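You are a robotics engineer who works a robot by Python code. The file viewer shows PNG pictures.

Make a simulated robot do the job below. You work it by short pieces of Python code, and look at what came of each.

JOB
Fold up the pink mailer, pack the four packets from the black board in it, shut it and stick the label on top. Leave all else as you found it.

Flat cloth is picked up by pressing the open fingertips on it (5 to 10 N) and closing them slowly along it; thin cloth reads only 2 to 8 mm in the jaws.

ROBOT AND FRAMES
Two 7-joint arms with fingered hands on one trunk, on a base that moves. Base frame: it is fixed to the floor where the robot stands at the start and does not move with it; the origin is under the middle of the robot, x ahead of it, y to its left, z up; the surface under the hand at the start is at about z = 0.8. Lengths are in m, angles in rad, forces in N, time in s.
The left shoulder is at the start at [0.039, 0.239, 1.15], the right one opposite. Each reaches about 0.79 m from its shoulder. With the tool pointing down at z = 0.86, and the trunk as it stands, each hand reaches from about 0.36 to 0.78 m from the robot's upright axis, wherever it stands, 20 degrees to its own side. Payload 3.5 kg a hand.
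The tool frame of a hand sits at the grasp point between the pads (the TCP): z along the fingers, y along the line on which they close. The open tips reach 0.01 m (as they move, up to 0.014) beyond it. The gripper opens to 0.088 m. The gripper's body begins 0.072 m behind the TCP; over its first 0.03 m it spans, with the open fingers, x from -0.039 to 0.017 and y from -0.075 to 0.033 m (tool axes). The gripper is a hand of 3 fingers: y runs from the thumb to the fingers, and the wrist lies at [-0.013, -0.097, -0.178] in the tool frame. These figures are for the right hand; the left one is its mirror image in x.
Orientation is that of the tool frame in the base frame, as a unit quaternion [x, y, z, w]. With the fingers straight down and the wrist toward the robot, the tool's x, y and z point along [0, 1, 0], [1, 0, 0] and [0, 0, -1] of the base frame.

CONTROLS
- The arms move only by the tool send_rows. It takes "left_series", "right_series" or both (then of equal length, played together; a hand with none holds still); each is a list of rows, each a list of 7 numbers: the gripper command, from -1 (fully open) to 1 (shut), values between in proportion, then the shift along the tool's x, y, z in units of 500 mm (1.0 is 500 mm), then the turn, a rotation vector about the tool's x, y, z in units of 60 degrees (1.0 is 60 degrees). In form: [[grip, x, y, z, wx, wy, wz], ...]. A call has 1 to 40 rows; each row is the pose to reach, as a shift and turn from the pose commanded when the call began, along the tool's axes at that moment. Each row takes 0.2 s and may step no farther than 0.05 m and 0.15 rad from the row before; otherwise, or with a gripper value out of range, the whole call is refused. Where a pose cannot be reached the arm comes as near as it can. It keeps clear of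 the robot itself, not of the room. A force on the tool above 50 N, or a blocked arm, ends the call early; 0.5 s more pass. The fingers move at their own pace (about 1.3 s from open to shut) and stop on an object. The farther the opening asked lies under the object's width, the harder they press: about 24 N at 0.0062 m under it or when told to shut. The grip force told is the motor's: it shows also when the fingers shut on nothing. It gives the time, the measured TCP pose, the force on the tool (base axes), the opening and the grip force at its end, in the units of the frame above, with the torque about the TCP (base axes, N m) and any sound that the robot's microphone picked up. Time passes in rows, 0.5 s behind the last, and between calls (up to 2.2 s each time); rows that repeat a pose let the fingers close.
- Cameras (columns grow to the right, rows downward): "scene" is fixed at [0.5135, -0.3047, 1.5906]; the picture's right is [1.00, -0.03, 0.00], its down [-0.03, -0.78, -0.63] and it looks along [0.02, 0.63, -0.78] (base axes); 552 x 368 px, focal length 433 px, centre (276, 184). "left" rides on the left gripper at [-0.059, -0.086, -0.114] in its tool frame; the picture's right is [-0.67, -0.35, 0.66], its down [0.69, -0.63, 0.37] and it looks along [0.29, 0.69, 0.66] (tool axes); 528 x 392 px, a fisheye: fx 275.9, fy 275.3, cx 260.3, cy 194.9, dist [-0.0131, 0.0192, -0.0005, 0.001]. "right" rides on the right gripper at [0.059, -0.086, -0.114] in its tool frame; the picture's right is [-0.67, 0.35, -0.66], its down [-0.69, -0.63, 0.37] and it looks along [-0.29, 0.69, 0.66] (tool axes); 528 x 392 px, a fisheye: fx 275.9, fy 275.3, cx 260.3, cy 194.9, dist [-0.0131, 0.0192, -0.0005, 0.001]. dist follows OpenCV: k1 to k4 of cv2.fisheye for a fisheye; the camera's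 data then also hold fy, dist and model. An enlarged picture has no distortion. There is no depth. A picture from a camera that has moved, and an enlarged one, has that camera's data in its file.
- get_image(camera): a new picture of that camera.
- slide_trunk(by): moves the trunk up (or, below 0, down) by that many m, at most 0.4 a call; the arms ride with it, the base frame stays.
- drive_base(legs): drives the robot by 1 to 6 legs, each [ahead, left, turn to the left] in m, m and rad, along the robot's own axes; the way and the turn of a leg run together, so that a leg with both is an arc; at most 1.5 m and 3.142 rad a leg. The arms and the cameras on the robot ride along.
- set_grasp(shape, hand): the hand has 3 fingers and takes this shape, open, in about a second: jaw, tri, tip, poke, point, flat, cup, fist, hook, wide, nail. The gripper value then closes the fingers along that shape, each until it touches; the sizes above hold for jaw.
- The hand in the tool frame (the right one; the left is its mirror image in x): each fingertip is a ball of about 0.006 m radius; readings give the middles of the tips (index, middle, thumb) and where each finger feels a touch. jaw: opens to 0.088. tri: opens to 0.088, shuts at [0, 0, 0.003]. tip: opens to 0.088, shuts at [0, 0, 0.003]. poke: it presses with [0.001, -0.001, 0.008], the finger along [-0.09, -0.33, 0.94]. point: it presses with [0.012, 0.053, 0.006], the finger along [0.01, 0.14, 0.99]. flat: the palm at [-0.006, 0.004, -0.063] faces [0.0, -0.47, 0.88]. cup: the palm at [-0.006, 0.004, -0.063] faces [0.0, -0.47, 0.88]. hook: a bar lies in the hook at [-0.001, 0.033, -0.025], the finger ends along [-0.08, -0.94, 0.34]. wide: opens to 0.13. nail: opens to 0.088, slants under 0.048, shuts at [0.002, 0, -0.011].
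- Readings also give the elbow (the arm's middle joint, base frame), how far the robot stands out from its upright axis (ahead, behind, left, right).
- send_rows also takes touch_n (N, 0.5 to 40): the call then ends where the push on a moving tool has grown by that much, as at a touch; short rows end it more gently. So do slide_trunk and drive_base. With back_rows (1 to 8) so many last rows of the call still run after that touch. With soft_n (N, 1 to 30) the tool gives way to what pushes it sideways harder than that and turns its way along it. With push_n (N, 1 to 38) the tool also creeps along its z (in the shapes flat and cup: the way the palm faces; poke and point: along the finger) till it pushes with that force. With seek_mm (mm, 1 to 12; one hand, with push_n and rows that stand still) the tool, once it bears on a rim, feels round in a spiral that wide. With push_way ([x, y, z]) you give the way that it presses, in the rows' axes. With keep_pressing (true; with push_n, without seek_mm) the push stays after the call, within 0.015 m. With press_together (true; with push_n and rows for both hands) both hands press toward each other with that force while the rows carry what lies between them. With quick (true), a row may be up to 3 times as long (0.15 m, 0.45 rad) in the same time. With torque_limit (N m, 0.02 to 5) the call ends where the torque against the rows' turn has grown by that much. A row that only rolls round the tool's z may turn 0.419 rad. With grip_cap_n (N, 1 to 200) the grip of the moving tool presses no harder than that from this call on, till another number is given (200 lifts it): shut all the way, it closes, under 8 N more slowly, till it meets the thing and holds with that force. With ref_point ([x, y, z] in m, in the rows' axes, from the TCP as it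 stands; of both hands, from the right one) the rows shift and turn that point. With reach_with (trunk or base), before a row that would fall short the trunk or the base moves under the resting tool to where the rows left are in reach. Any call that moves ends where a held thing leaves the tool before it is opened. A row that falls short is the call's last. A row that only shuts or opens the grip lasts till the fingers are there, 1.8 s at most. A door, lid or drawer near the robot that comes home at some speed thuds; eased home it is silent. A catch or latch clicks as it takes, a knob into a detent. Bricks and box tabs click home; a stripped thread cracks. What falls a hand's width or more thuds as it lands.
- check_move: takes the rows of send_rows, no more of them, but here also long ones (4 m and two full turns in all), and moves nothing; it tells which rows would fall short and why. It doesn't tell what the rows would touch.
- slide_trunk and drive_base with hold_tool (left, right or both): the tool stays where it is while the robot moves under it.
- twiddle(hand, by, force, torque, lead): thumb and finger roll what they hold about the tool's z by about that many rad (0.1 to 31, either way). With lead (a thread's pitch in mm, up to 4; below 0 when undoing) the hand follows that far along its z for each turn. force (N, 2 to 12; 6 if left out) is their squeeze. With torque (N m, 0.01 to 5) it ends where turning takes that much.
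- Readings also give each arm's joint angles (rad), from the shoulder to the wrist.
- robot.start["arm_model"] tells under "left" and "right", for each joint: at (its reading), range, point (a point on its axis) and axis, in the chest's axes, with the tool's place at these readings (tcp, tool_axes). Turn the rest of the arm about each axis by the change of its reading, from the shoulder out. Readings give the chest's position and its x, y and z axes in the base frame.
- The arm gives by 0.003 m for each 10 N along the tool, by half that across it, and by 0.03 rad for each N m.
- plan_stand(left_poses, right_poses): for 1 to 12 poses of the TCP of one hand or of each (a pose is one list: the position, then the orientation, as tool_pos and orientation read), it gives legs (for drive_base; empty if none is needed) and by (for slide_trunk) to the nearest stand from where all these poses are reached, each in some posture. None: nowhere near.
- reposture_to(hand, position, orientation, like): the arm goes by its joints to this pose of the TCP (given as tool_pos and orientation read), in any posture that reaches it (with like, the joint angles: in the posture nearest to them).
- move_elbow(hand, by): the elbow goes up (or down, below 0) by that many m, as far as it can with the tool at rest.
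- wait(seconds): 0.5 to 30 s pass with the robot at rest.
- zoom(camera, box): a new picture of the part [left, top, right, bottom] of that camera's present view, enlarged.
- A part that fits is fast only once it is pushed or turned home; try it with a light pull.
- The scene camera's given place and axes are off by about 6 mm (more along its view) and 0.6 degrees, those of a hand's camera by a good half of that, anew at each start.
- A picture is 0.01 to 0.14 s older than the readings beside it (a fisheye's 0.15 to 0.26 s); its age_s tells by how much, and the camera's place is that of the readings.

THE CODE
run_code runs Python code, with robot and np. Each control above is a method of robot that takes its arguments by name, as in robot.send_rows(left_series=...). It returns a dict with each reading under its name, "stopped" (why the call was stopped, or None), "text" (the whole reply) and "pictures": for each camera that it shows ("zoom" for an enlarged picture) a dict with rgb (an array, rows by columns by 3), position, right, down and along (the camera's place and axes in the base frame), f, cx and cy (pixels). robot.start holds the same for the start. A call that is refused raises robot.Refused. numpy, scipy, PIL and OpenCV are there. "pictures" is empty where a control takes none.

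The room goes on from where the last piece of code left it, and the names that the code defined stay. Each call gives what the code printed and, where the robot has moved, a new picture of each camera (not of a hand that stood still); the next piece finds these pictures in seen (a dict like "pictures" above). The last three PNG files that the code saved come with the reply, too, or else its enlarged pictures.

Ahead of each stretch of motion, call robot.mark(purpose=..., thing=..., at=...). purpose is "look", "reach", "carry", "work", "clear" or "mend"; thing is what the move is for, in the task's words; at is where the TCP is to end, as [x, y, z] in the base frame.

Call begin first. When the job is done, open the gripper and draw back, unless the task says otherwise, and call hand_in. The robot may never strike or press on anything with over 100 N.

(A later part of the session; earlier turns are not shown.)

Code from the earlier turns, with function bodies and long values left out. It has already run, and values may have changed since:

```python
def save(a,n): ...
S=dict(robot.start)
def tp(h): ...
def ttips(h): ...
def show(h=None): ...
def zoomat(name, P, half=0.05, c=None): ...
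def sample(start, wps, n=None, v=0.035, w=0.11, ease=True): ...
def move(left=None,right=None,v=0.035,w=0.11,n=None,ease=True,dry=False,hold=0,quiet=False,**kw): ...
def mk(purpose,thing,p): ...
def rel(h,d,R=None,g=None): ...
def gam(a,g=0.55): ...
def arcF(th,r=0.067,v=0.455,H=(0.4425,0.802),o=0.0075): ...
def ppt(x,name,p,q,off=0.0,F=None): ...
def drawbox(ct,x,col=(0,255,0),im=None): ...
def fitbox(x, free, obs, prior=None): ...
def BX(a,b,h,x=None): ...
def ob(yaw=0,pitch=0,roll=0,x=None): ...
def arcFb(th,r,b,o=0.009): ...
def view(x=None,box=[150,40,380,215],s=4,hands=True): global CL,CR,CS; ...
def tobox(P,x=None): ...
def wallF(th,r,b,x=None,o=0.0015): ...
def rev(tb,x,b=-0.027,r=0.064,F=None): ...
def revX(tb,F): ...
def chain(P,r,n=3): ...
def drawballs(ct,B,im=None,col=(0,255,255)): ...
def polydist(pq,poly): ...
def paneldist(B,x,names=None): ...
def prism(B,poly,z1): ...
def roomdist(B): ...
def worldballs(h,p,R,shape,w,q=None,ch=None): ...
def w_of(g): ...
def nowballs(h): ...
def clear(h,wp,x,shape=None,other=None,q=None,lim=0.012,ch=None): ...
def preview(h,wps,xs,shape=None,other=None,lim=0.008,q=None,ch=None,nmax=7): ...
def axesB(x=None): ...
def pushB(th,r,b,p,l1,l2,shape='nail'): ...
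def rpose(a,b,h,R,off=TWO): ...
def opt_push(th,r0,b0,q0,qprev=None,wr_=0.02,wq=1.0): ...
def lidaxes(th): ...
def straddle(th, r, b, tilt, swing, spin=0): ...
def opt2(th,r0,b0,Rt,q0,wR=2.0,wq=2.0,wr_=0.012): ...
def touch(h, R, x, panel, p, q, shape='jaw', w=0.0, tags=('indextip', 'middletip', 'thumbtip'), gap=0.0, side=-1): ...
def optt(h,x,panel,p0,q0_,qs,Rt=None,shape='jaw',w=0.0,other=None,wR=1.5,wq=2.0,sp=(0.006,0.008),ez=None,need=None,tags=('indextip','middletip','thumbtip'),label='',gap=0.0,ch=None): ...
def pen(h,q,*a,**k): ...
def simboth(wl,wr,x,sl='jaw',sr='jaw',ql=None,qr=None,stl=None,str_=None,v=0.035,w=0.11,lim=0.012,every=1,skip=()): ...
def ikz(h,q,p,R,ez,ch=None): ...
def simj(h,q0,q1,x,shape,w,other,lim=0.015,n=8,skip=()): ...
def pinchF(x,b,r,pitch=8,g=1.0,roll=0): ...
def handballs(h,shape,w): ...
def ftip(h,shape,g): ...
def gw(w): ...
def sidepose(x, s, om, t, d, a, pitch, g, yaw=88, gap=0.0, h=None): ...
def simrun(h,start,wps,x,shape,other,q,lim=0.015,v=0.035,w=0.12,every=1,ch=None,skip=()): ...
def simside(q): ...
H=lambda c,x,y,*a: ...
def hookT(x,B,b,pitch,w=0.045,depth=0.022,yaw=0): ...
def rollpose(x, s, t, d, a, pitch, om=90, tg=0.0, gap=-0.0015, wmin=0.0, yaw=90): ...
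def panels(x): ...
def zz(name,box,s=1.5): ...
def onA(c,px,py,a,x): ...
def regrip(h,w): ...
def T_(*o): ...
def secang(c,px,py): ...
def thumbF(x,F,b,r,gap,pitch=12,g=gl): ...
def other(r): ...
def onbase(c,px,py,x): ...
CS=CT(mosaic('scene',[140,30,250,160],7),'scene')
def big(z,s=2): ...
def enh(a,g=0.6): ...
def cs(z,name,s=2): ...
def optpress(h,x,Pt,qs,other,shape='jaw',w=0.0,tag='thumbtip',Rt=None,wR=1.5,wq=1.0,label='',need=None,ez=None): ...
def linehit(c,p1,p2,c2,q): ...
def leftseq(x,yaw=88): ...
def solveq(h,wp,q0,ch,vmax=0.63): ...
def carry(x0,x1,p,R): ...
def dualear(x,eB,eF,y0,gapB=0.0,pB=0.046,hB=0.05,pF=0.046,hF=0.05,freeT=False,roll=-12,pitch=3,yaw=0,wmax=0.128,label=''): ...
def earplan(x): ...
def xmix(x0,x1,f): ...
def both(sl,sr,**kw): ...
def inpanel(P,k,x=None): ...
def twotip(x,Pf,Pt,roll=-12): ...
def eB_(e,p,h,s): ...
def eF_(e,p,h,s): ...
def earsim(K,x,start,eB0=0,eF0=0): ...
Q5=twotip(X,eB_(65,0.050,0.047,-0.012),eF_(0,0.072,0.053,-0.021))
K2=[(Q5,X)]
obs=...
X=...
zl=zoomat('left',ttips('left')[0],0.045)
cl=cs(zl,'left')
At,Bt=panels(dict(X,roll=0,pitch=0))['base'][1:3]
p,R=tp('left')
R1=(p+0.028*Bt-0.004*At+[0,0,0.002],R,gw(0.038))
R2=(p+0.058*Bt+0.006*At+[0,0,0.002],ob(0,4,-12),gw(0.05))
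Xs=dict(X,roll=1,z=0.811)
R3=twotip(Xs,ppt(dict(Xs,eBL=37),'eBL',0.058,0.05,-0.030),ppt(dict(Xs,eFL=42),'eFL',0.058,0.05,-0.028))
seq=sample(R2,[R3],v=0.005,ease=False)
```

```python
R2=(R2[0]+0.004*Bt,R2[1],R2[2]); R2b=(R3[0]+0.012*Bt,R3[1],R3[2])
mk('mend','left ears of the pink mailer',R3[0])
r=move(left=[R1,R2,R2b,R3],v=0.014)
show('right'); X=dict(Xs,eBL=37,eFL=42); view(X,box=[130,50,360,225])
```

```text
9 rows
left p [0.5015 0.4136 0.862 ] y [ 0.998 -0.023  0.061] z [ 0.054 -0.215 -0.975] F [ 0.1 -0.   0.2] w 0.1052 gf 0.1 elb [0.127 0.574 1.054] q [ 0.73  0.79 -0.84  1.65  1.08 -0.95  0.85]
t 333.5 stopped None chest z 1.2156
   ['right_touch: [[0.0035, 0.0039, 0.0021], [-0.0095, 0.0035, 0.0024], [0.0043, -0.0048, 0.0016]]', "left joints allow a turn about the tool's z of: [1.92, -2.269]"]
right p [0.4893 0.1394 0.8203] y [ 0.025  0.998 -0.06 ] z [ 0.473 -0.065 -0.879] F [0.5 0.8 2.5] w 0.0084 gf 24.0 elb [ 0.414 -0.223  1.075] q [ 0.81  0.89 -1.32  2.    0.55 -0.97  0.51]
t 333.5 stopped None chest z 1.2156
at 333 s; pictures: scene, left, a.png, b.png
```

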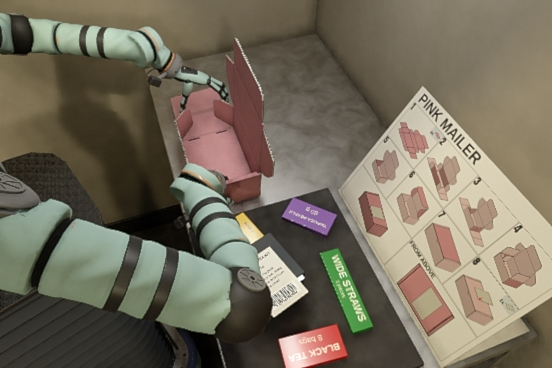

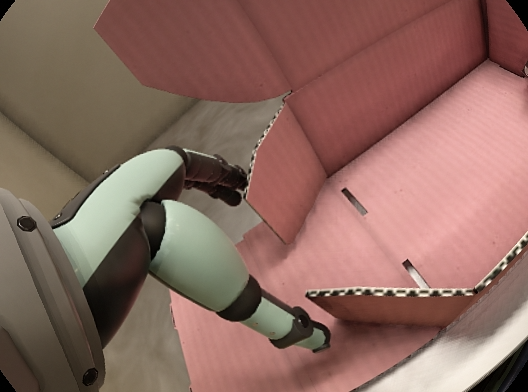

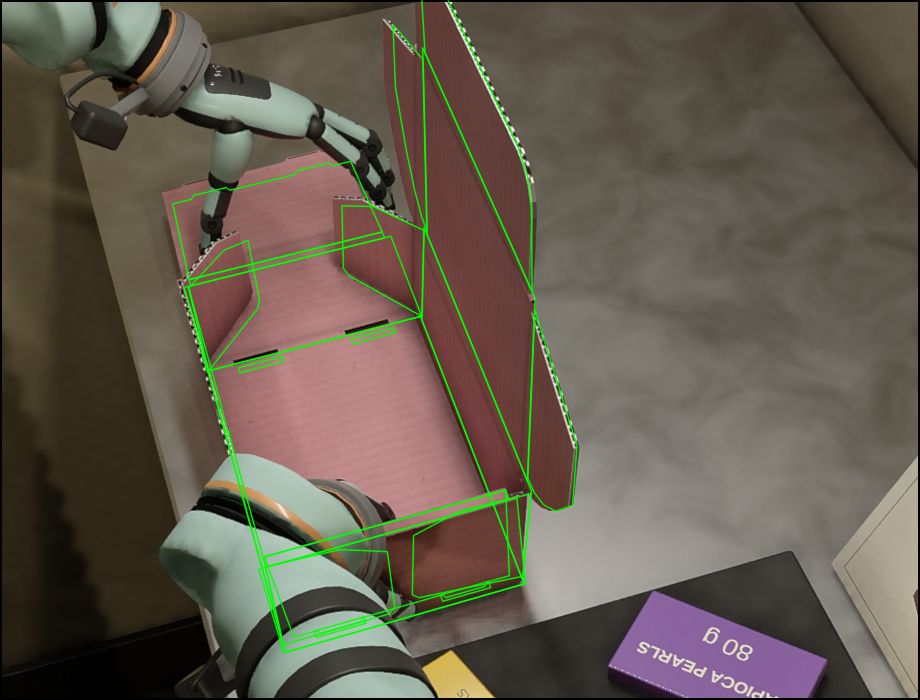

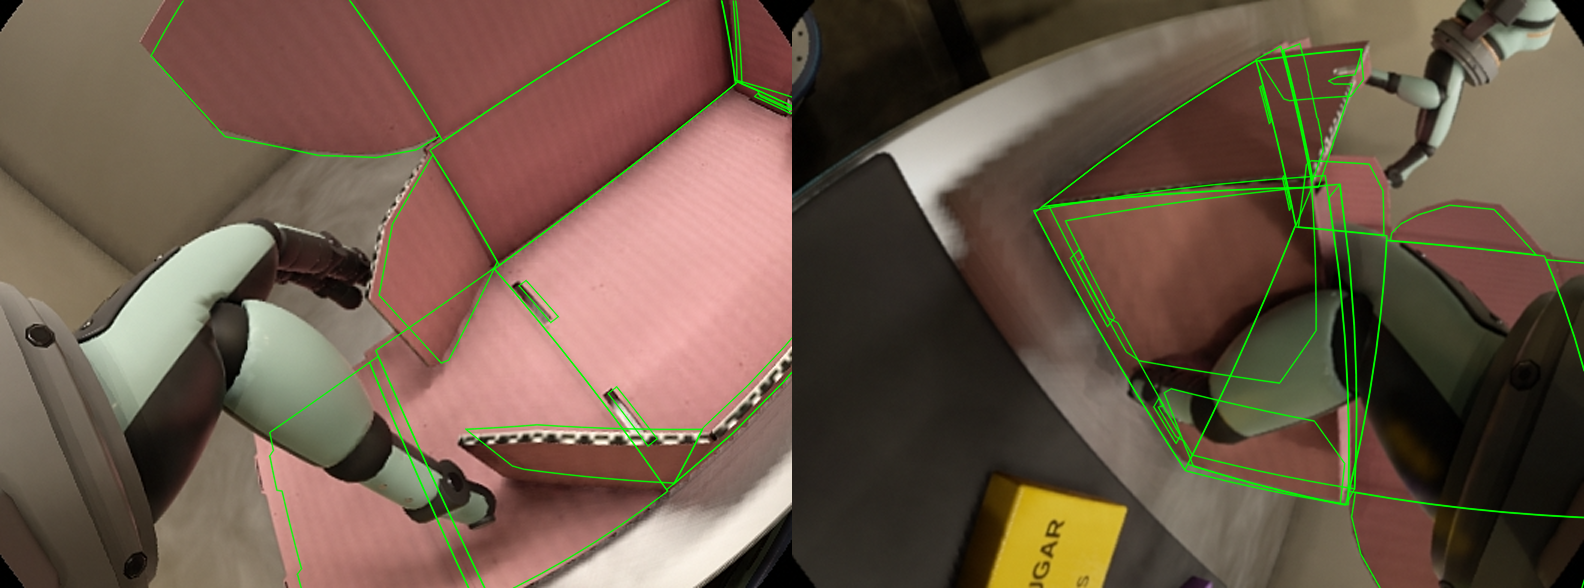

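```python
obs=[(CS,235,362,'base',-0.051,0.107),(CS,278,352,'base',-0.0225,0.107),(CS,345,333,'base',0.0225,0.107),(CS,389,322,'base',0.051,0.107),
(CL,515,284,'base',0.051,0.107),(CL,548,320,'base',0.0225,0.107),(CL,607,392,'base',-0.0225,0.107),
(CR,1043-792,203,'oR',0.0,-0.0698,-0.003),(CS,525,583,'oR',0,0.0698,-0.003),
(CS,163,192,'iL',0.0765,-0.063),(CL,461,441,'eFL',0.065,0.059),(CS,237,233,'eFL',0.065,0.059),(CS,333,198,'eBL',0.065,0.059),(CL,369,293,'eBL',0.065,0.059),(CL,140,43,'dL',0.069,0.103),(CS,384,19,'dL',0.069,0.103),(CL,710,437,'F',0.0763,0.11),(CS,181,283,'F',0.0763,0.11)]
X=fitbox(X,['u','v','z','yaw','roll','pitch','oL','F','B','lid','eBL','eFL'],obs,{'F':(90,2),'B':(85,2),'oL':(0,3),'lid':(3,2)})
K3=[]
for e_,rl in ((45,0),(70,0.5),(100,1),(125,1),(143,0.5),(157,0)):
    Xe=dict(X,roll=X['roll']+rl,z=X['z']+rl*0.002,v=X['v']-0.001*rl); xx=dict(Xe,eBL=e_,eFL=e_); Pf=ppt(xx,'eBL',0.045,0.05,-0.01); Pt=ppt(xx,'eFL',0.045,0.05,-0.01)
    y=np.r_[(Pf+Pt)/2,0,3,-12,np.linalg.norm(Pf-Pt)-0.012]
    y,wp,xx=dualear(Xe,e_,e_,y,yaw=0,hB=0.05,hF=0.05,pB=0.044,pF=0.044); K3.append((wp,xx))
mk('work','left ears of the pink mailer',K3[2][0][0])
r=move(left=[k[0] for k in K3[:3]],v=0.007)
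show('right'); X=K3[2][1]; view(X,box=[130,50,360,225])
```

```text
{'u': 0.4899, 'v': 0.2475, 'z': 0.8125, 'yaw': -1.0, 'F': 91.3, 'pitch': -2.3, 'roll': 2.5, 'B': 83.0, 'lid': 2.6, 'eBR': 90, 'eFR': 92, 'oR': 90, 'tR': 180, 'tuck': 2, 't1R': 76, 'oL': 1.2, 'eBL': 37.8, 'eFL': 40.6} res mm [1.  0.4 1.  0.4 0.5 0.8 1.  5.  0.6 0.5 1.  0.8 0.8 0.8 0.7 0.9 0.9 0.7]
 45 45 cost 0.1 [0.002 0.148 0.065] [  1.   4. -12.] 0.088 [-0.     0.044  0.05  -0.011] [ 0.     0.044  0.05  -0.01 ]
 70 70 cost 0.2 [0.002 0.133 0.069] [  2.   5. -12.] 0.057 [-0.     0.044  0.049 -0.009] [ 0.     0.044  0.051 -0.009]
 100 100 cost 0.3 [0.001 0.111 0.07 ] [  3.   6. -12.] 0.042 [-0.     0.044  0.048 -0.009] [ 0.     0.044  0.052 -0.009]
 125 125 cost 0.2 [0.001 0.091 0.068] [  2.   6. -12.] 0.049 [-0.     0.044  0.048 -0.009] [ 0.     0.043  0.052 -0.009]
 143 143 cost 0.1 [0.001 0.079 0.065] [  1.   5. -12.] 0.064 [-0.     0.044  0.049 -0.009] [ 0.     0.044  0.051 -0.009]
 157 157 cost 0.1 [0.001 0.072 0.063] [ -0.   5. -12.] 0.081 [-0.     0.044  0.049 -0.009] [-0.     0.044  0.051 -0.009]
10 rows
left p [0.4927 0.3551 0.8728] y [0.994 0.047 0.101] z [ 0.108 -0.202 -0.973] F [-0.8  0.5 -0.3] w 0.0408 gf 0.0 elb [0.131 0.551 1.028] q [ 0.67  0.68 -0.83  1.81  0.84 -1.14  1.16]
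t 336.0 stopped None chest z 1.2141
   ['left_touch: [[-0.0098, 0.0301, 0.0056], -, -]', 'right_touch: [[0.0056, 0.0044, 0.0025], [-0.009, 0.004, 0.0022], [0.0041, -0.0049, 0.0024]]', "left joints allow a turn about the tool's z of: [0.524, -1.745]"]
right p [0.4899 0.1399 0.8194] y [ 0.026  0.998 -0.062] z [ 0.472 -0.067 -0.879] F [ 0.5 -2.1  2.9] w 0.0085 gf 24.1 elb [ 0.412 -0.22   1.078] q [ 0.81  0.9  -1.32  2.    0.55 -0.97  0.51]
t 336.0 stopped None chest z 1.2141
at 336 s; pictures: scene, left, a.png, b.png
```

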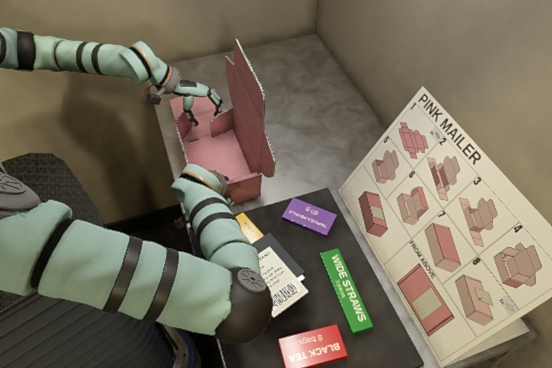

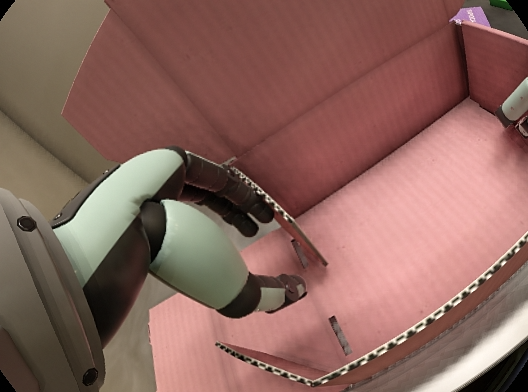

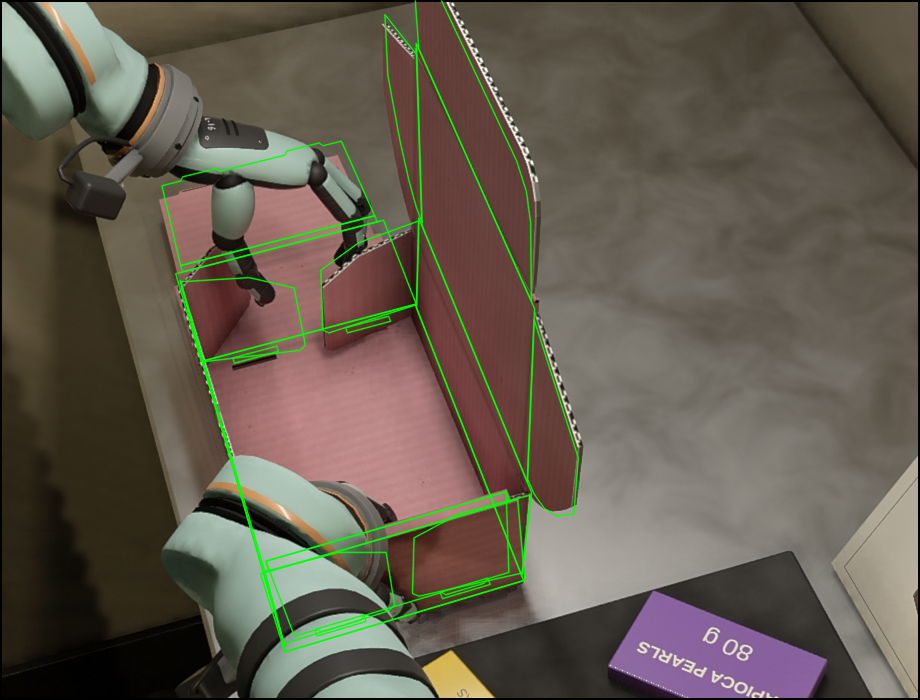

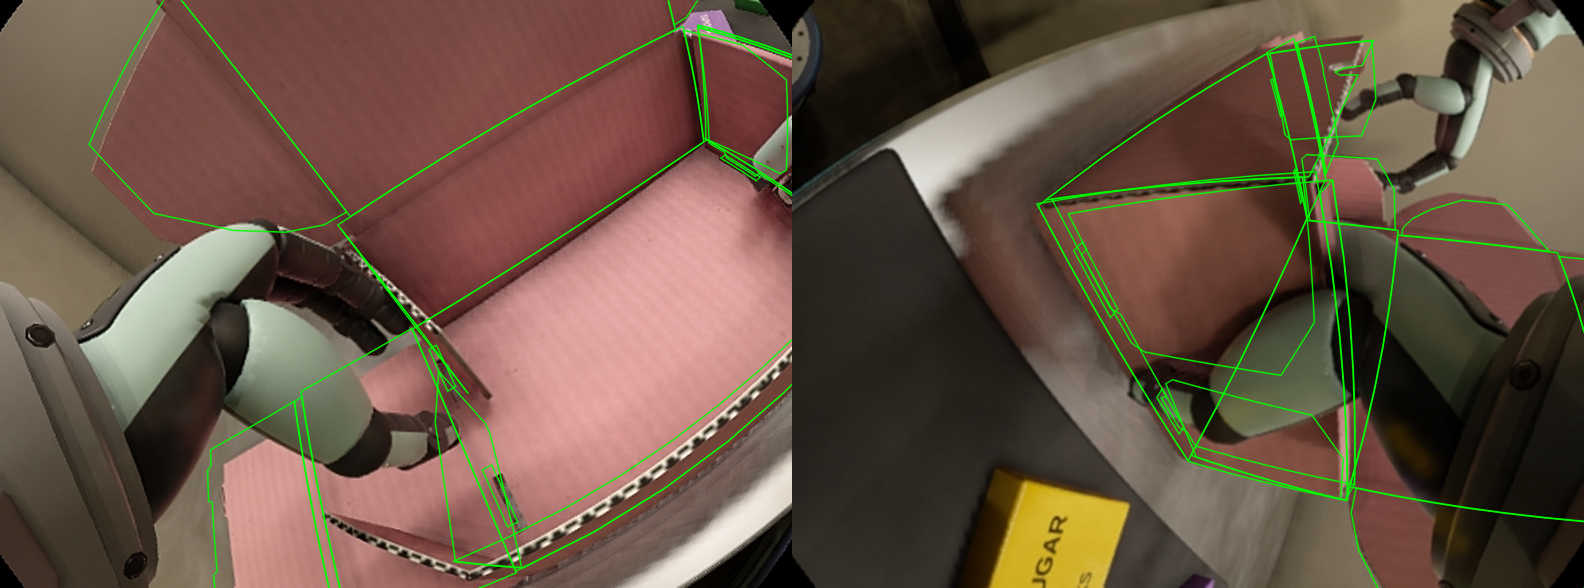

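```python
obs=[(CS,233,367,'base',-0.051,0.107),(CS,276,357,'base',-0.0225,0.107),(CL,498,474,'base',-0.0225,0.107),(CL,521,524,'base',-0.051,0.107),
(CR,1043-792,201,'oR',0.0,-0.0698,-0.003),(CS,525,583,'oR',0,0.0698,-0.003),
(CS,160,203,'iL',0.0765,-0.063),(CL,223,464,'iL',0.0765,0.063),(CL,324,515,'eFL',0.065,0.059),(CS,324,283,'eBL',0.065,0.059),(CL,490,398,'eBL',0.061,0.003),(CS,327,349,'eBL',0.061,0.003),(CL,92,171,'dL',0.069,0.103),(CS,384,22,'dL',0.069,0.103),(CL,470,574,'F',0.0763,0.11),(CS,179,288,'F',0.0763,0.11)]
X=fitbox(dict(X,eFL=42),['u','v','z','yaw','roll','pitch','oL','F','B','lid','eBL','eFL'],obs,{'F':(90,2),'B':(85,2),'oL':(0,3),'lid':(3,2)})
print(inpanel(ttips('left'),'eBL'),inpanel(ttips('left'),'eFL'))
def about_pinch(x,dyaw=0,droll=0):
    P=ppt(x,'base',0,-0.109,0.012); y=dict(x,yaw=x['yaw']+dyaw,roll=x['roll']+droll); d=P-ppt(y,'base',0,-0.109,0.012); y['u']+=d[0];y['v']+=d[1];y['z']+=d[2]; return y
def dualK(x,lst,h=0.045,p=0.044):
    K=[]
    for eB,eF,dy in lst:
        Xe=about_pinch(x,dy); xx=dict(Xe,eBL=eB,eFL=eF); Pf=ppt(xx,'eBL',0.045,h,-0.01); Pt=ppt(xx,'eFL',0.045,h,-0.01)
        y=np.r_[(Pf+Pt)/2,0,3,-12,np.linalg.norm(Pf-Pt)-0.012]
        y,wp,xx=dualear(Xe,eB,eF,y,yaw=0,hB=h,hF=h,pB=p,pF=p,pitch=5); K.append((wp,xx))
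    return K
Xlow=about_pinch(X,0,0.4-X['roll'])
K4=dualK(Xlow,[(108,108,-0.3),(128,128,-1),(145,145,-1.6),(158,158,-2)])
```

```text
{'u': 0.4884, 'v': 0.2454, 'z': 0.8119, 'yaw': -0.3, 'F': 91.0, 'pitch': -2.0, 'roll': 1.1, 'B': 83.0, 'lid': 1.3, 'eBR': 90, 'eFR': 92, 'oR': 90, 'tR': 180, 'tuck': 2, 't1R': 76, 'oL': 1.5, 'eBL': 105.9, 'eFL': 39.4} res mm [2.4 1.  0.6 2.4 4.7 0.3 0.6 2.5 1.2 0.9 3.7 2.5 1.3 0.8 1.7 1.1]
[[ 0.0414  0.0536 -0.0081]
 [ 0.0396  0.0498 -0.0216]
 [ 0.0935  0.0435 -0.0247]] [[0.0628 0.0601 0.0821]
 [0.0718 0.0566 0.0718]
 [0.029  0.0558 0.0382]]
 108 108 cost 0.2 [0.002 0.107 0.055] [  2.   7. -12.] 0.042 [-0.     0.044  0.044 -0.009] [ 0.     0.044  0.046 -0.009]
 128 128 cost 0.1 [0.002 0.092 0.054] [  1.   7. -12.] 0.05 [-0.     0.044  0.044 -0.009] [ 0.     0.044  0.046 -0.01 ]
 145 145 cost 0.0 [0.002 0.08  0.054] [  1.   6. -12.] 0.066 [-0.     0.044  0.045 -0.009] [ 0.     0.044  0.045 -0.009]
 158 158 cost 0.0 [0.002 0.073 0.053] [ -0.   5. -12.] 0.082 [ 0.     0.044  0.045 -0.009] [-0.     0.044  0.045 -0.009]
at 336 s; pictures: none, as the robot has not moved
```

```python
mk('work','back left ear of the pink mailer',K4[-1][0][0])
r=move(left=[k[0] for k in K4],v=0.006,touch_n=6)
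show('right'); X=dict(K4[-1][1],eFL=40); view(X,box=[130,50,360,225])
```

```text
10 rows
left p [0.4974 0.3185 0.8555] y [ 0.996 -0.027  0.086] z [ 0.078 -0.215 -0.974] F [-0.7  0.8 -0.3] w 0.0816 gf 0.0 elb [0.147 0.532 1.017] q [ 0.7   0.6  -0.88  1.74  0.83 -1.11  1.1 ]
t 338.6 stopped None chest z 1.2141
   ['left_touch: [[-0.0088, 0.0575, 0.0047], -, -]', 'right_touch: [[0.0055, 0.0039, 0.0022], [-0.0087, 0.0043, 0.0019], [0.004, -0.005, 0.0023]]', "left joints allow a turn about the tool's z of: [0.524, -1.571]"]
right p [0.49   0.1402 0.8195] y [ 0.028  0.998 -0.062] z [ 0.472 -0.067 -0.879] F [ 0.1 -1.9  3.8] w 0.0085 gf 23.7 elb [ 0.413 -0.219  1.076] q [ 0.81  0.9  -1.32  2.    0.55 -0.97  0.51]
t 338.6 stopped None chest z 1.2141
at 339 s; pictures: scene, left, a.png, b.png
```

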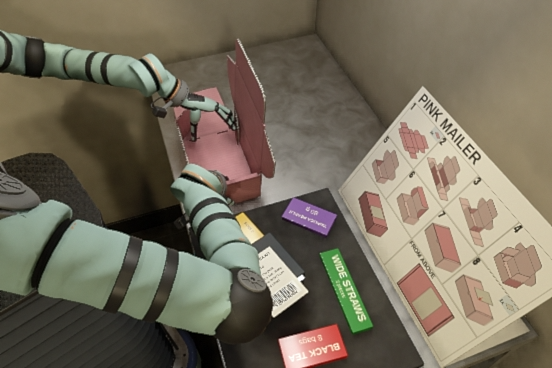

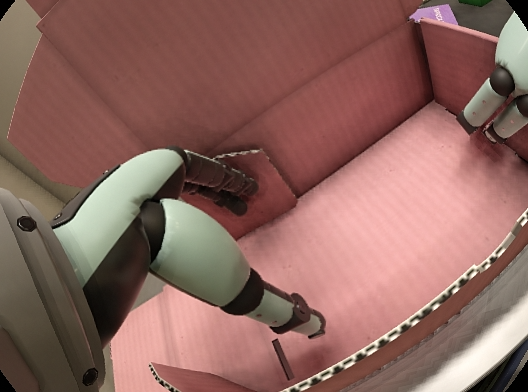

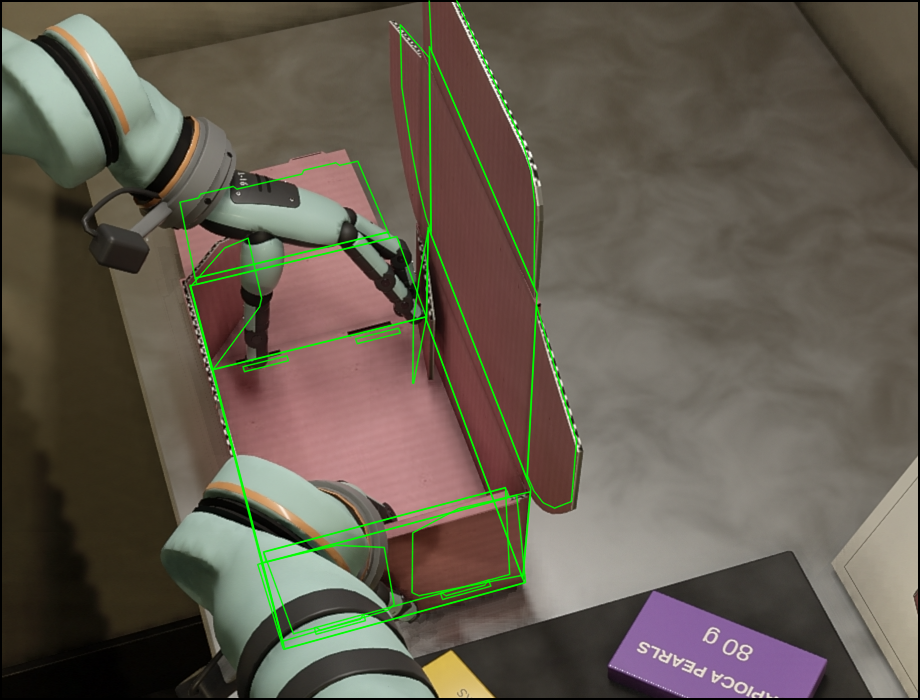

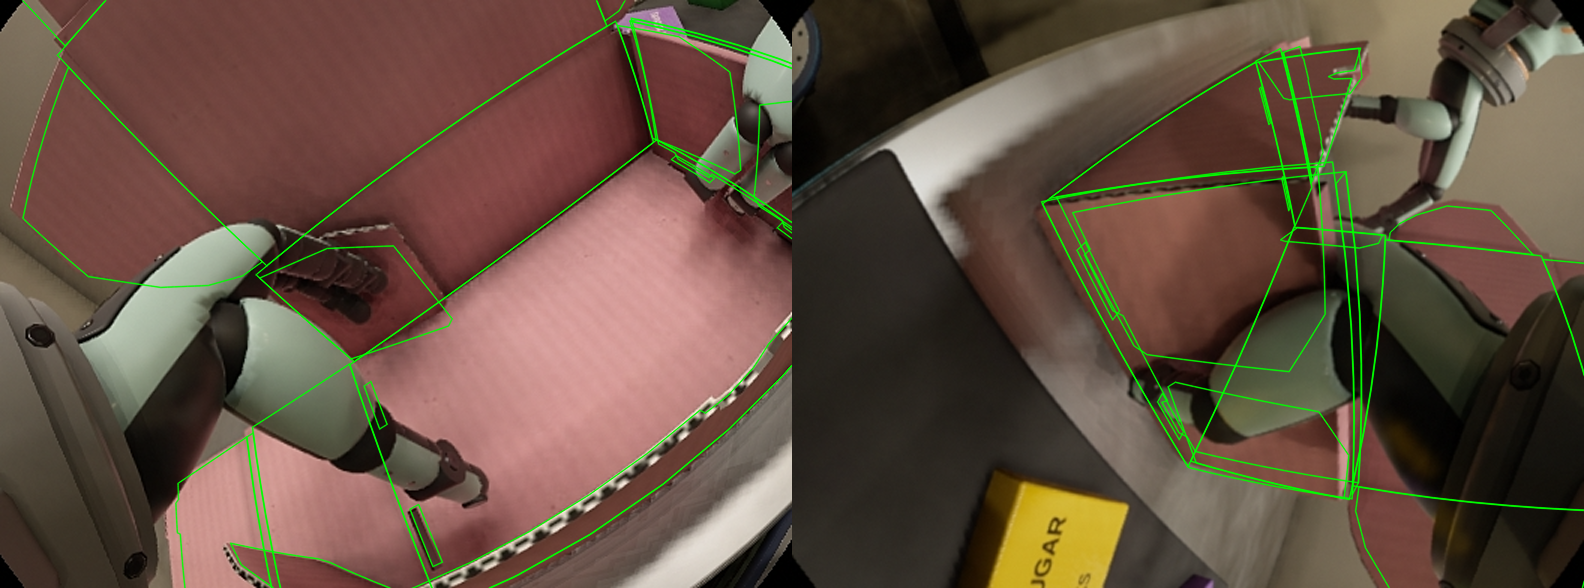

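```python
X=about_pinch(dict(X,eBL=165),1.4,1.5); Xlow=about_pinch(dict(X,eBL=82,eFL=40),0,0.4-X['roll']); print(Xlow)
S1=twotip(Xlow,ppt(dict(Xlow,eBL=120),'eBL',0.044,0.075,-0.012),ppt(dict(Xlow,eFL=120),'eFL',0.044,0.075,-0.012))
S2=twotip(Xlow,BX(0.02,0.12,0.115,Xlow),BX(-0.05,0.125,0.112,Xlow))
Pt=ppt(Xlow,'eFL',0.042,0.04,-0.026)
S3=twotip(Xlow,BX(0.028,0.152,0.105,Xlow),Pt+[0,0,0.058]); S4=twotip(Xlow,BX(0.028,0.150,0.052,Xlow),Pt)
S5=twotip(Xlow,BX(0.028,0.142,0.05,Xlow),ppt(dict(Xlow,eFL=50),'eFL',0.042,0.04,-0.010))
K5=dualK(Xlow,[(84,78,0),(104,104,0),(128,128,0),(146,146,0),(160,160,0)],h=0.041,p=0.043)
for xx in (Xlow,about_pinch(Xlow,0,3)):
    print('roll',xx['roll']); simrun('left',S1,[S2,S3,S4,S5],xx,'wide',nowballs('right'),np.array(S['left_joint angles']),lim=0.01,v=0.016)
```

```text
{'u': np.float64(0.48958804489229873), 'v': np.float64(0.24525452608565013), 'z': np.float64(0.8105673294496427), 'yaw': -0.8999999999999999, 'F': 91.0, 'pitch': -2.0, 'roll': 0.3999999999999999, 'B': 83.0, 'lid': 1.3, 'eBR': 90, 'eFR': 92, 'oR': 90, 'tR': 180, 'tuck': 2, 't1R': 76, 'oL': 1.5, 'eBL': 82, 'eFL': 40}
  w 0.048 [-4.  9.]
  w 0.059 [-7.  3.]
  w 0.080 [-6.  1.]
  w 0.081 [-8.  5.]
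  w 0.061 [-4.  4.]
 84 78 cost 0.1 [0.001 0.128 0.051] [ -2.   6. -12.] 0.05 [ 0.     0.043  0.04  -0.009] [-0.     0.043  0.042 -0.009]
 104 104 cost 0.2 [0.001 0.111 0.051] [  2.   7. -12.] 0.043 [-0.     0.043  0.04  -0.009] [ 0.     0.043  0.042 -0.009]
 128 128 cost 0.1 [0.001 0.093 0.05 ] [  1.   6. -12.] 0.052 [-0.     0.043  0.04  -0.009] [ 0.     0.043  0.042 -0.01 ]
 146 146 cost 0.0 [0.001 0.081 0.05 ] [  1.   6. -12.] 0.068 [-0.     0.043  0.041 -0.009] [ 0.     0.043  0.041 -0.009]
 160 160 cost 0.0 [0.001 0.073 0.049] [ -0.   5. -12.] 0.085 [ 0.     0.043  0.041 -0.009] [-0.     0.043  0.041 -0.009]
roll 0.3999999999999999
0.0001 [ 0.7  0.7 -0.8  1.8  0.9 -1.1  1. ] [0.13 0.56 1.04] [(5, 'middletip', 'eBL'), (9, 'middle', 'eBL')]
0.0 [ 0.7  0.8 -0.8  1.9  1.  -1.1  1. ] [0.13 0.57 1.05] []
0.0 [ 0.8  0.8 -0.8  1.9  1.1 -1.1  1. ] [0.13 0.58 1.07] []
0.0 [ 0.8  0.9 -0.8  1.9  1.2 -1.1  0.9] [0.13 0.59 1.07] []
0.0 [ 0.8  0.9 -0.8  1.8  1.2 -1.1  0.9] [0.13 0.59 1.08] []
0.0 [ 0.8  0.9 -0.8  1.8  1.2 -1.1  0.9] [0.12 0.59 1.08] []
0.0 [ 0.7  0.9 -0.8  1.8  1.2 -1.   0.8] [0.12 0.59 1.07] []
0.0 [ 0.7  0.8 -0.8  1.8  1.2 -1.   0.8] [0.12 0.58 1.06] []
0.0 [ 0.7  0.8 -0.8  1.7  1.1 -0.9  0.7] [0.11 0.58 1.05] []
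0.0 [ 0.7  0.8 -0.8  1.7  1.1 -0.9  0.8] [0.12 0.57 1.05] [(4, 'thumb', 'eFL'), (5, 'thumbtip', 'eFL')]
0.0 [ 0.7  0.8 -0.8  1.7  1.  -1.   0.8] [0.12 0.57 1.04] [(-6, 'thumb', 'eFL'), (-6, 'thumbtip', 'eFL')]
roll 3.4
0.0001 [ 0.7  0.7 -0.8  1.8  0.9 -1.1  1. ] [0.13 0.56 1.04] [(-4, 'middletip', 'eBL'), (-2, 'middle', 'eBL'), (10, 'index', 'eBL'), (10, 'indextip', 'eBL')]
0.0 [ 0.7  0.8 -0.8  1.9  1.  -1.1  1. ] [0.13 0.57 1.05] [(2, 'middletip', 'eBL'), (8, 'indextip', 'eBL'), (9, 'middle', 'eBL')]
0.0 [ 0.8  0.8 -0.8  1.9  1.1 -1.1  1. ] [0.13 0.58 1.07] []
0.0 [ 0.8  0.9 -0.8  1.9  1.2 -1.1  0.9] [0.13 0.59 1.07] []
0.0 [ 0.8  0.9 -0.8  1.8  1.2 -1.1  0.9] [0.13 0.59 1.08] []
0.0 [ 0.8  0.9 -0.8  1.8  1.2 -1.1  0.9] [0.12 0.59 1.08] []
0.0 [ 0.7  0.9 -0.8  1.8  1.2 -1.   0.8] [0.12 0.59 1.07] []
0.0 [ 0.7  0.8 -0.8  1.8  1.2 -1.   0.8] [0.12 0.58 1.06] []
0.0 [ 0.7  0.8 -0.8  1.7  1.1 -0.9  0.7] [0.11 0.58 1.05] []
0.0 [ 0.7  0.8 -0.8  1.7  1.1 -0.9  0.8] [0.12 0.57 1.05] [(4, 'thumb', 'eFL'), (6, 'thumbtip', 'eFL')]
0.0 [ 0.7  0.8 -0.8  1.7  1.  -1.   0.8] [0.12 0.57 1.04] [(-6, 'thumb', 'eFL'), (-6, 'thumbtip', 'eFL')]
at 339 s; pictures: none, as the robot has not moved
```

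```python
S1=twotip(Xlow,ppt(dict(Xlow,eBL=110),'eBL',0.044,0.055,-0.014),ppt(dict(Xlow,eFL=110),'eFL',0.044,0.053,-0.014))
S1b=twotip(Xlow,BX(0.028,0.14,0.085,Xlow),BX(-0.024,0.126,0.082,Xlow))
S2=twotip(Xlow,BX(0.028,0.148,0.11,Xlow),BX(-0.038,0.142,0.107,Xlow))
mk('reach','front left ear of the pink mailer',S4[0])
r=move(left=[S1,S1b,S2,S3,S4],v=0.017)
show('right'); X=dict(Xlow); view(X,box=[130,50,360,225])
```

```text
w 0.042 [-5. 12.]
  w 0.042 [12.  4.]
  w 0.055 [2. 4.]
13 rows
left p [0.4724 0.4015 0.8556] y [ 0.988 -0.129  0.082] z [ 0.053 -0.215 -0.975] F [-0.1 -0.3  0.2] w 0.0806 gf 0.0 elb [0.105 0.574 1.035] q [ 0.62  0.8  -0.78  1.74  1.1  -0.95  0.71]
t 341.7 stopped None chest z 1.2151
   ['right_touch: [[0.0055, 0.0047, 0.0017], [-0.0094, 0.0041, 0.0023], [0.0035, -0.0049, 0.0016]]', "left joints allow a turn about the tool's z of: [4.363, -2.094]"]
right p [0.4901 0.1401 0.8202] y [ 0.025  0.998 -0.061] z [ 0.474 -0.065 -0.878] F [0.2 1.2 2.9] w 0.0086 gf 23.8 elb [ 0.411 -0.217  1.074] q [ 0.81  0.89 -1.32  2.    0.55 -0.97  0.51]
t 341.7 stopped None chest z 1.2151
at 342 s; pictures: scene, left, a.png, b.png
```

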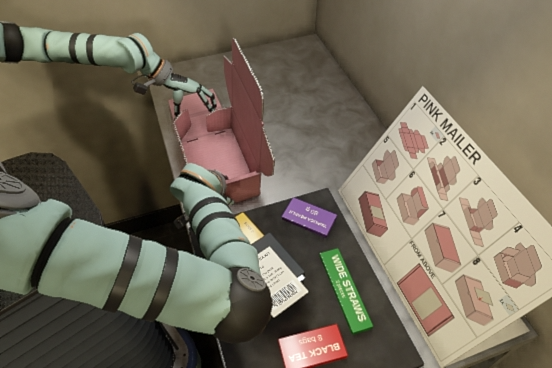

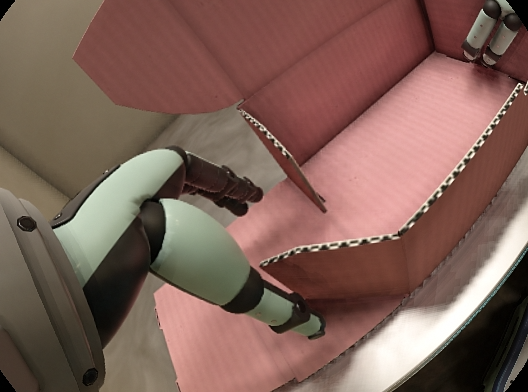

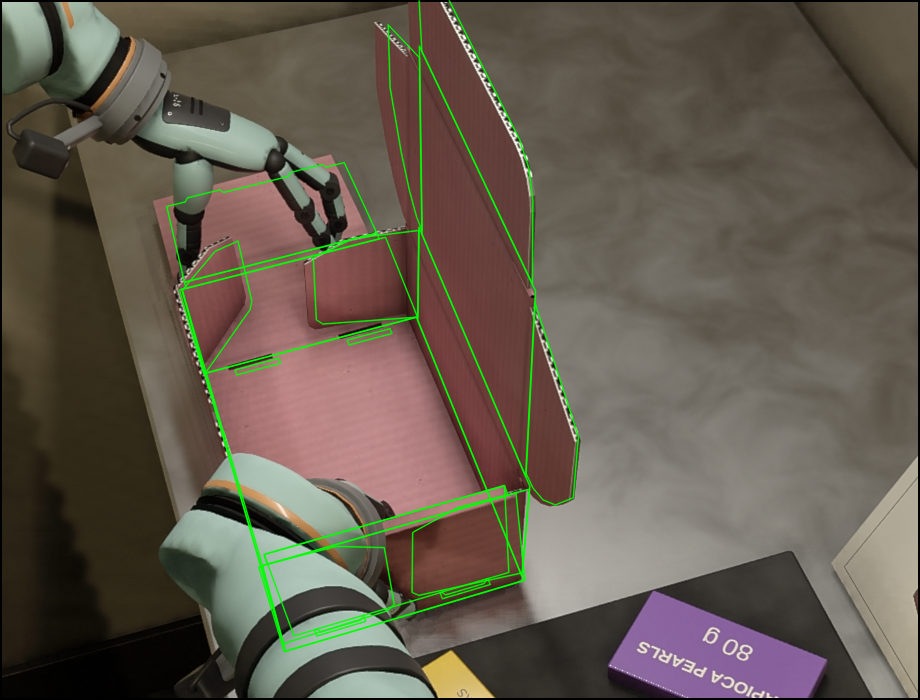

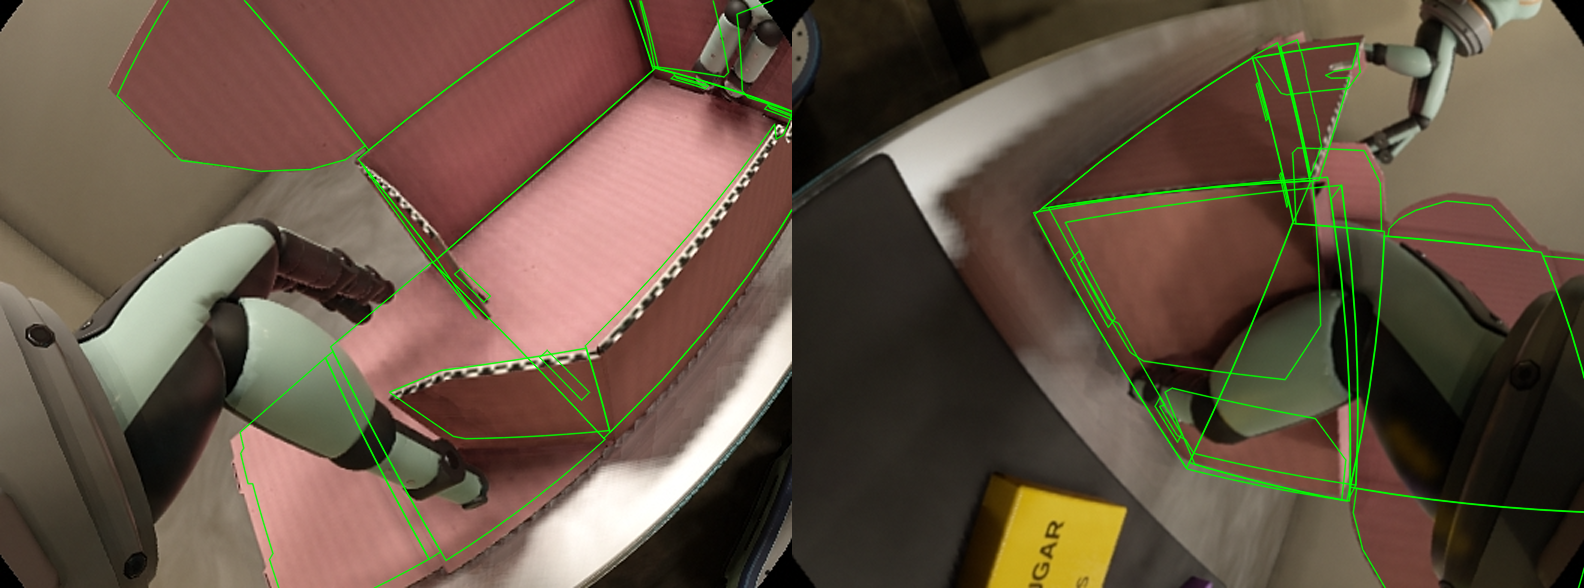

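```python
K5=dualK(Xlow,[(84,78,-0.6),(104,104,-0.6),(128,128,-0.3),(146,146,0),(160,160,0.5)],h=0.042,p=0.043)
mk('work','front left ear of the pink mailer',K5[-1][0][0])
r=move(left=[S5]+[k[0] for k in K5],v=0.006,touch_n=7)
show('right'); X=dict(K5[-1][1]); view(X,box=[130,50,360,225])
```

```text
84 78 cost 0.1 [0.001 0.128 0.052] [ -2.   6. -12.] 0.05 [ 0.     0.043  0.041 -0.009] [-0.     0.043  0.043 -0.009]
 104 104 cost 0.2 [0.002 0.111 0.052] [  2.   7. -12.] 0.043 [-0.     0.043  0.041 -0.009] [ 0.     0.043  0.043 -0.009]
 128 128 cost 0.1 [0.001 0.093 0.051] [  1.   6. -12.] 0.052 [-0.     0.043  0.041 -0.009] [ 0.     0.043  0.043 -0.01 ]
 146 146 cost 0.0 [0.001 0.081 0.051] [  1.   6. -12.] 0.068 [-0.     0.043  0.042 -0.009] [ 0.     0.043  0.042 -0.009]
 160 160 cost 0.0 [0.001 0.073 0.05 ] [ -0.   5. -12.] 0.085 [ 0.     0.043  0.042 -0.009] [-0.     0.043  0.042 -0.009]
17 rows
left p [0.4927 0.3172 0.8528] y [0.996 0.001 0.085] z [ 0.084 -0.204 -0.975] F [-1.   0.5  0.1] w 0.09 gf 14.5 elb [0.136 0.519 0.998] q [ 0.63  0.55 -0.81  1.76  0.79 -1.18  1.1 ]
t 346.1 stopped None chest z 1.2142
   ['left_touch: [[-0.0081, 0.0566, 0.0051], -, [-0.0054, -0.062, 0.0017]]', 'right_touch: [[0.0032, 0.0046, 0.002], [-0.0082, 0.0042, 0.0022], [0.0034, -0.0046, 0.0008]]', "left joints allow a turn about the tool's z of: [4.538, -1.396]"]
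right p [0.4902 0.1378 0.8206] y [ 0.022  0.998 -0.057] z [ 0.475 -0.061 -0.878] F [-0.1 -0.8  3.4] w 0.0084 gf 23.9 elb [ 0.413 -0.22   1.076] q [ 0.81  0.9  -1.32  2.    0.54 -0.96  0.51]
t 346.1 stopped None chest z 1.2142
at 347 s; pictures: scene, left, a.png, b.png
```

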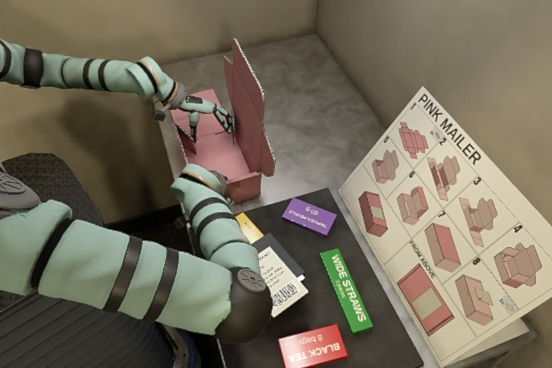

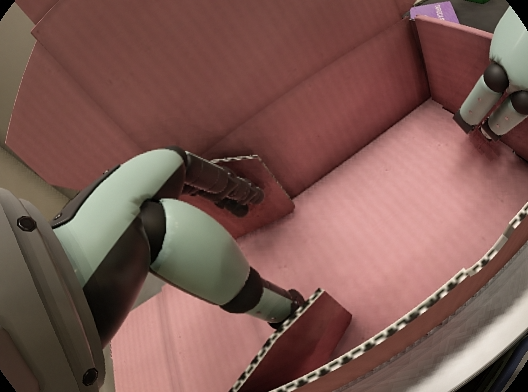

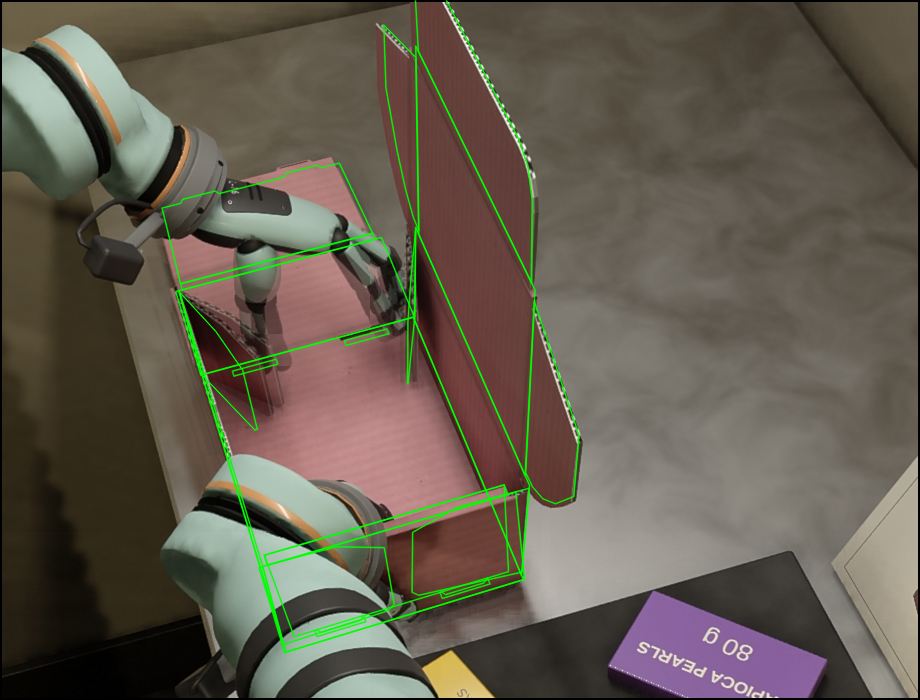

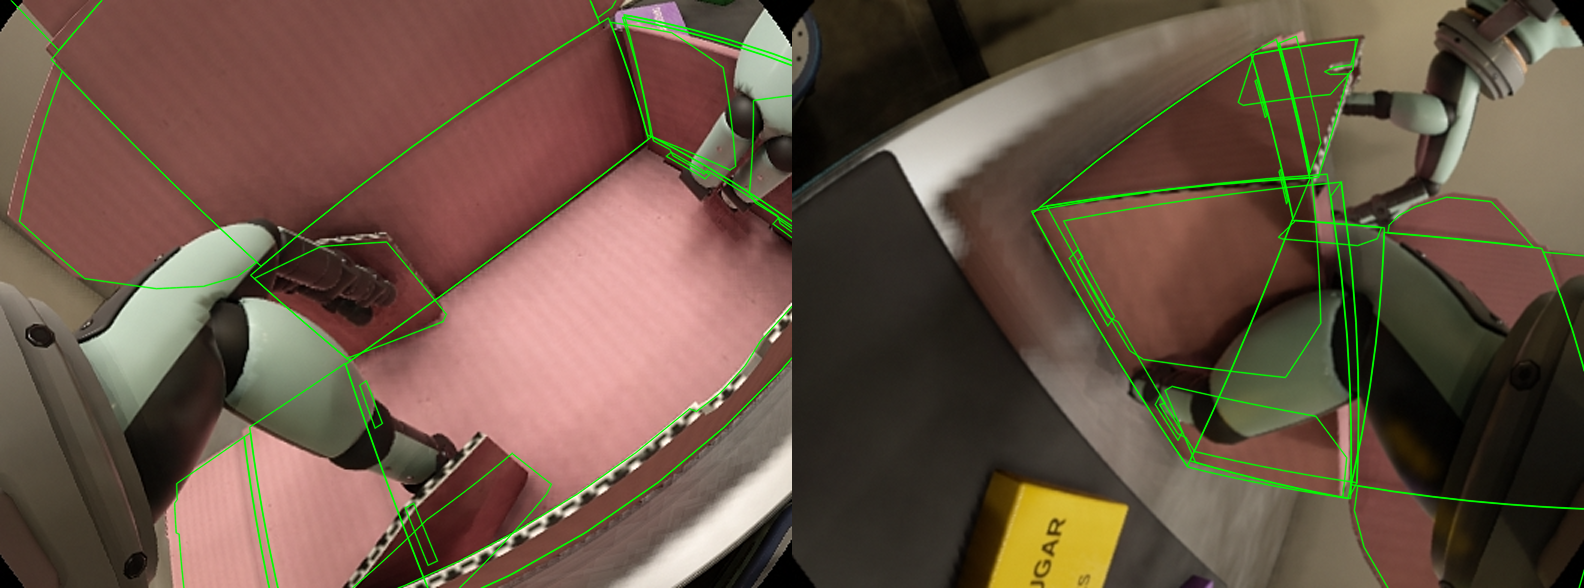

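```python
view(X,box=[130,50,360,225]); r=robot.get_image(camera='left'); print(r['text'][:900])
```

```text
taken
at 347 s; pictures: a.png, b.png
```

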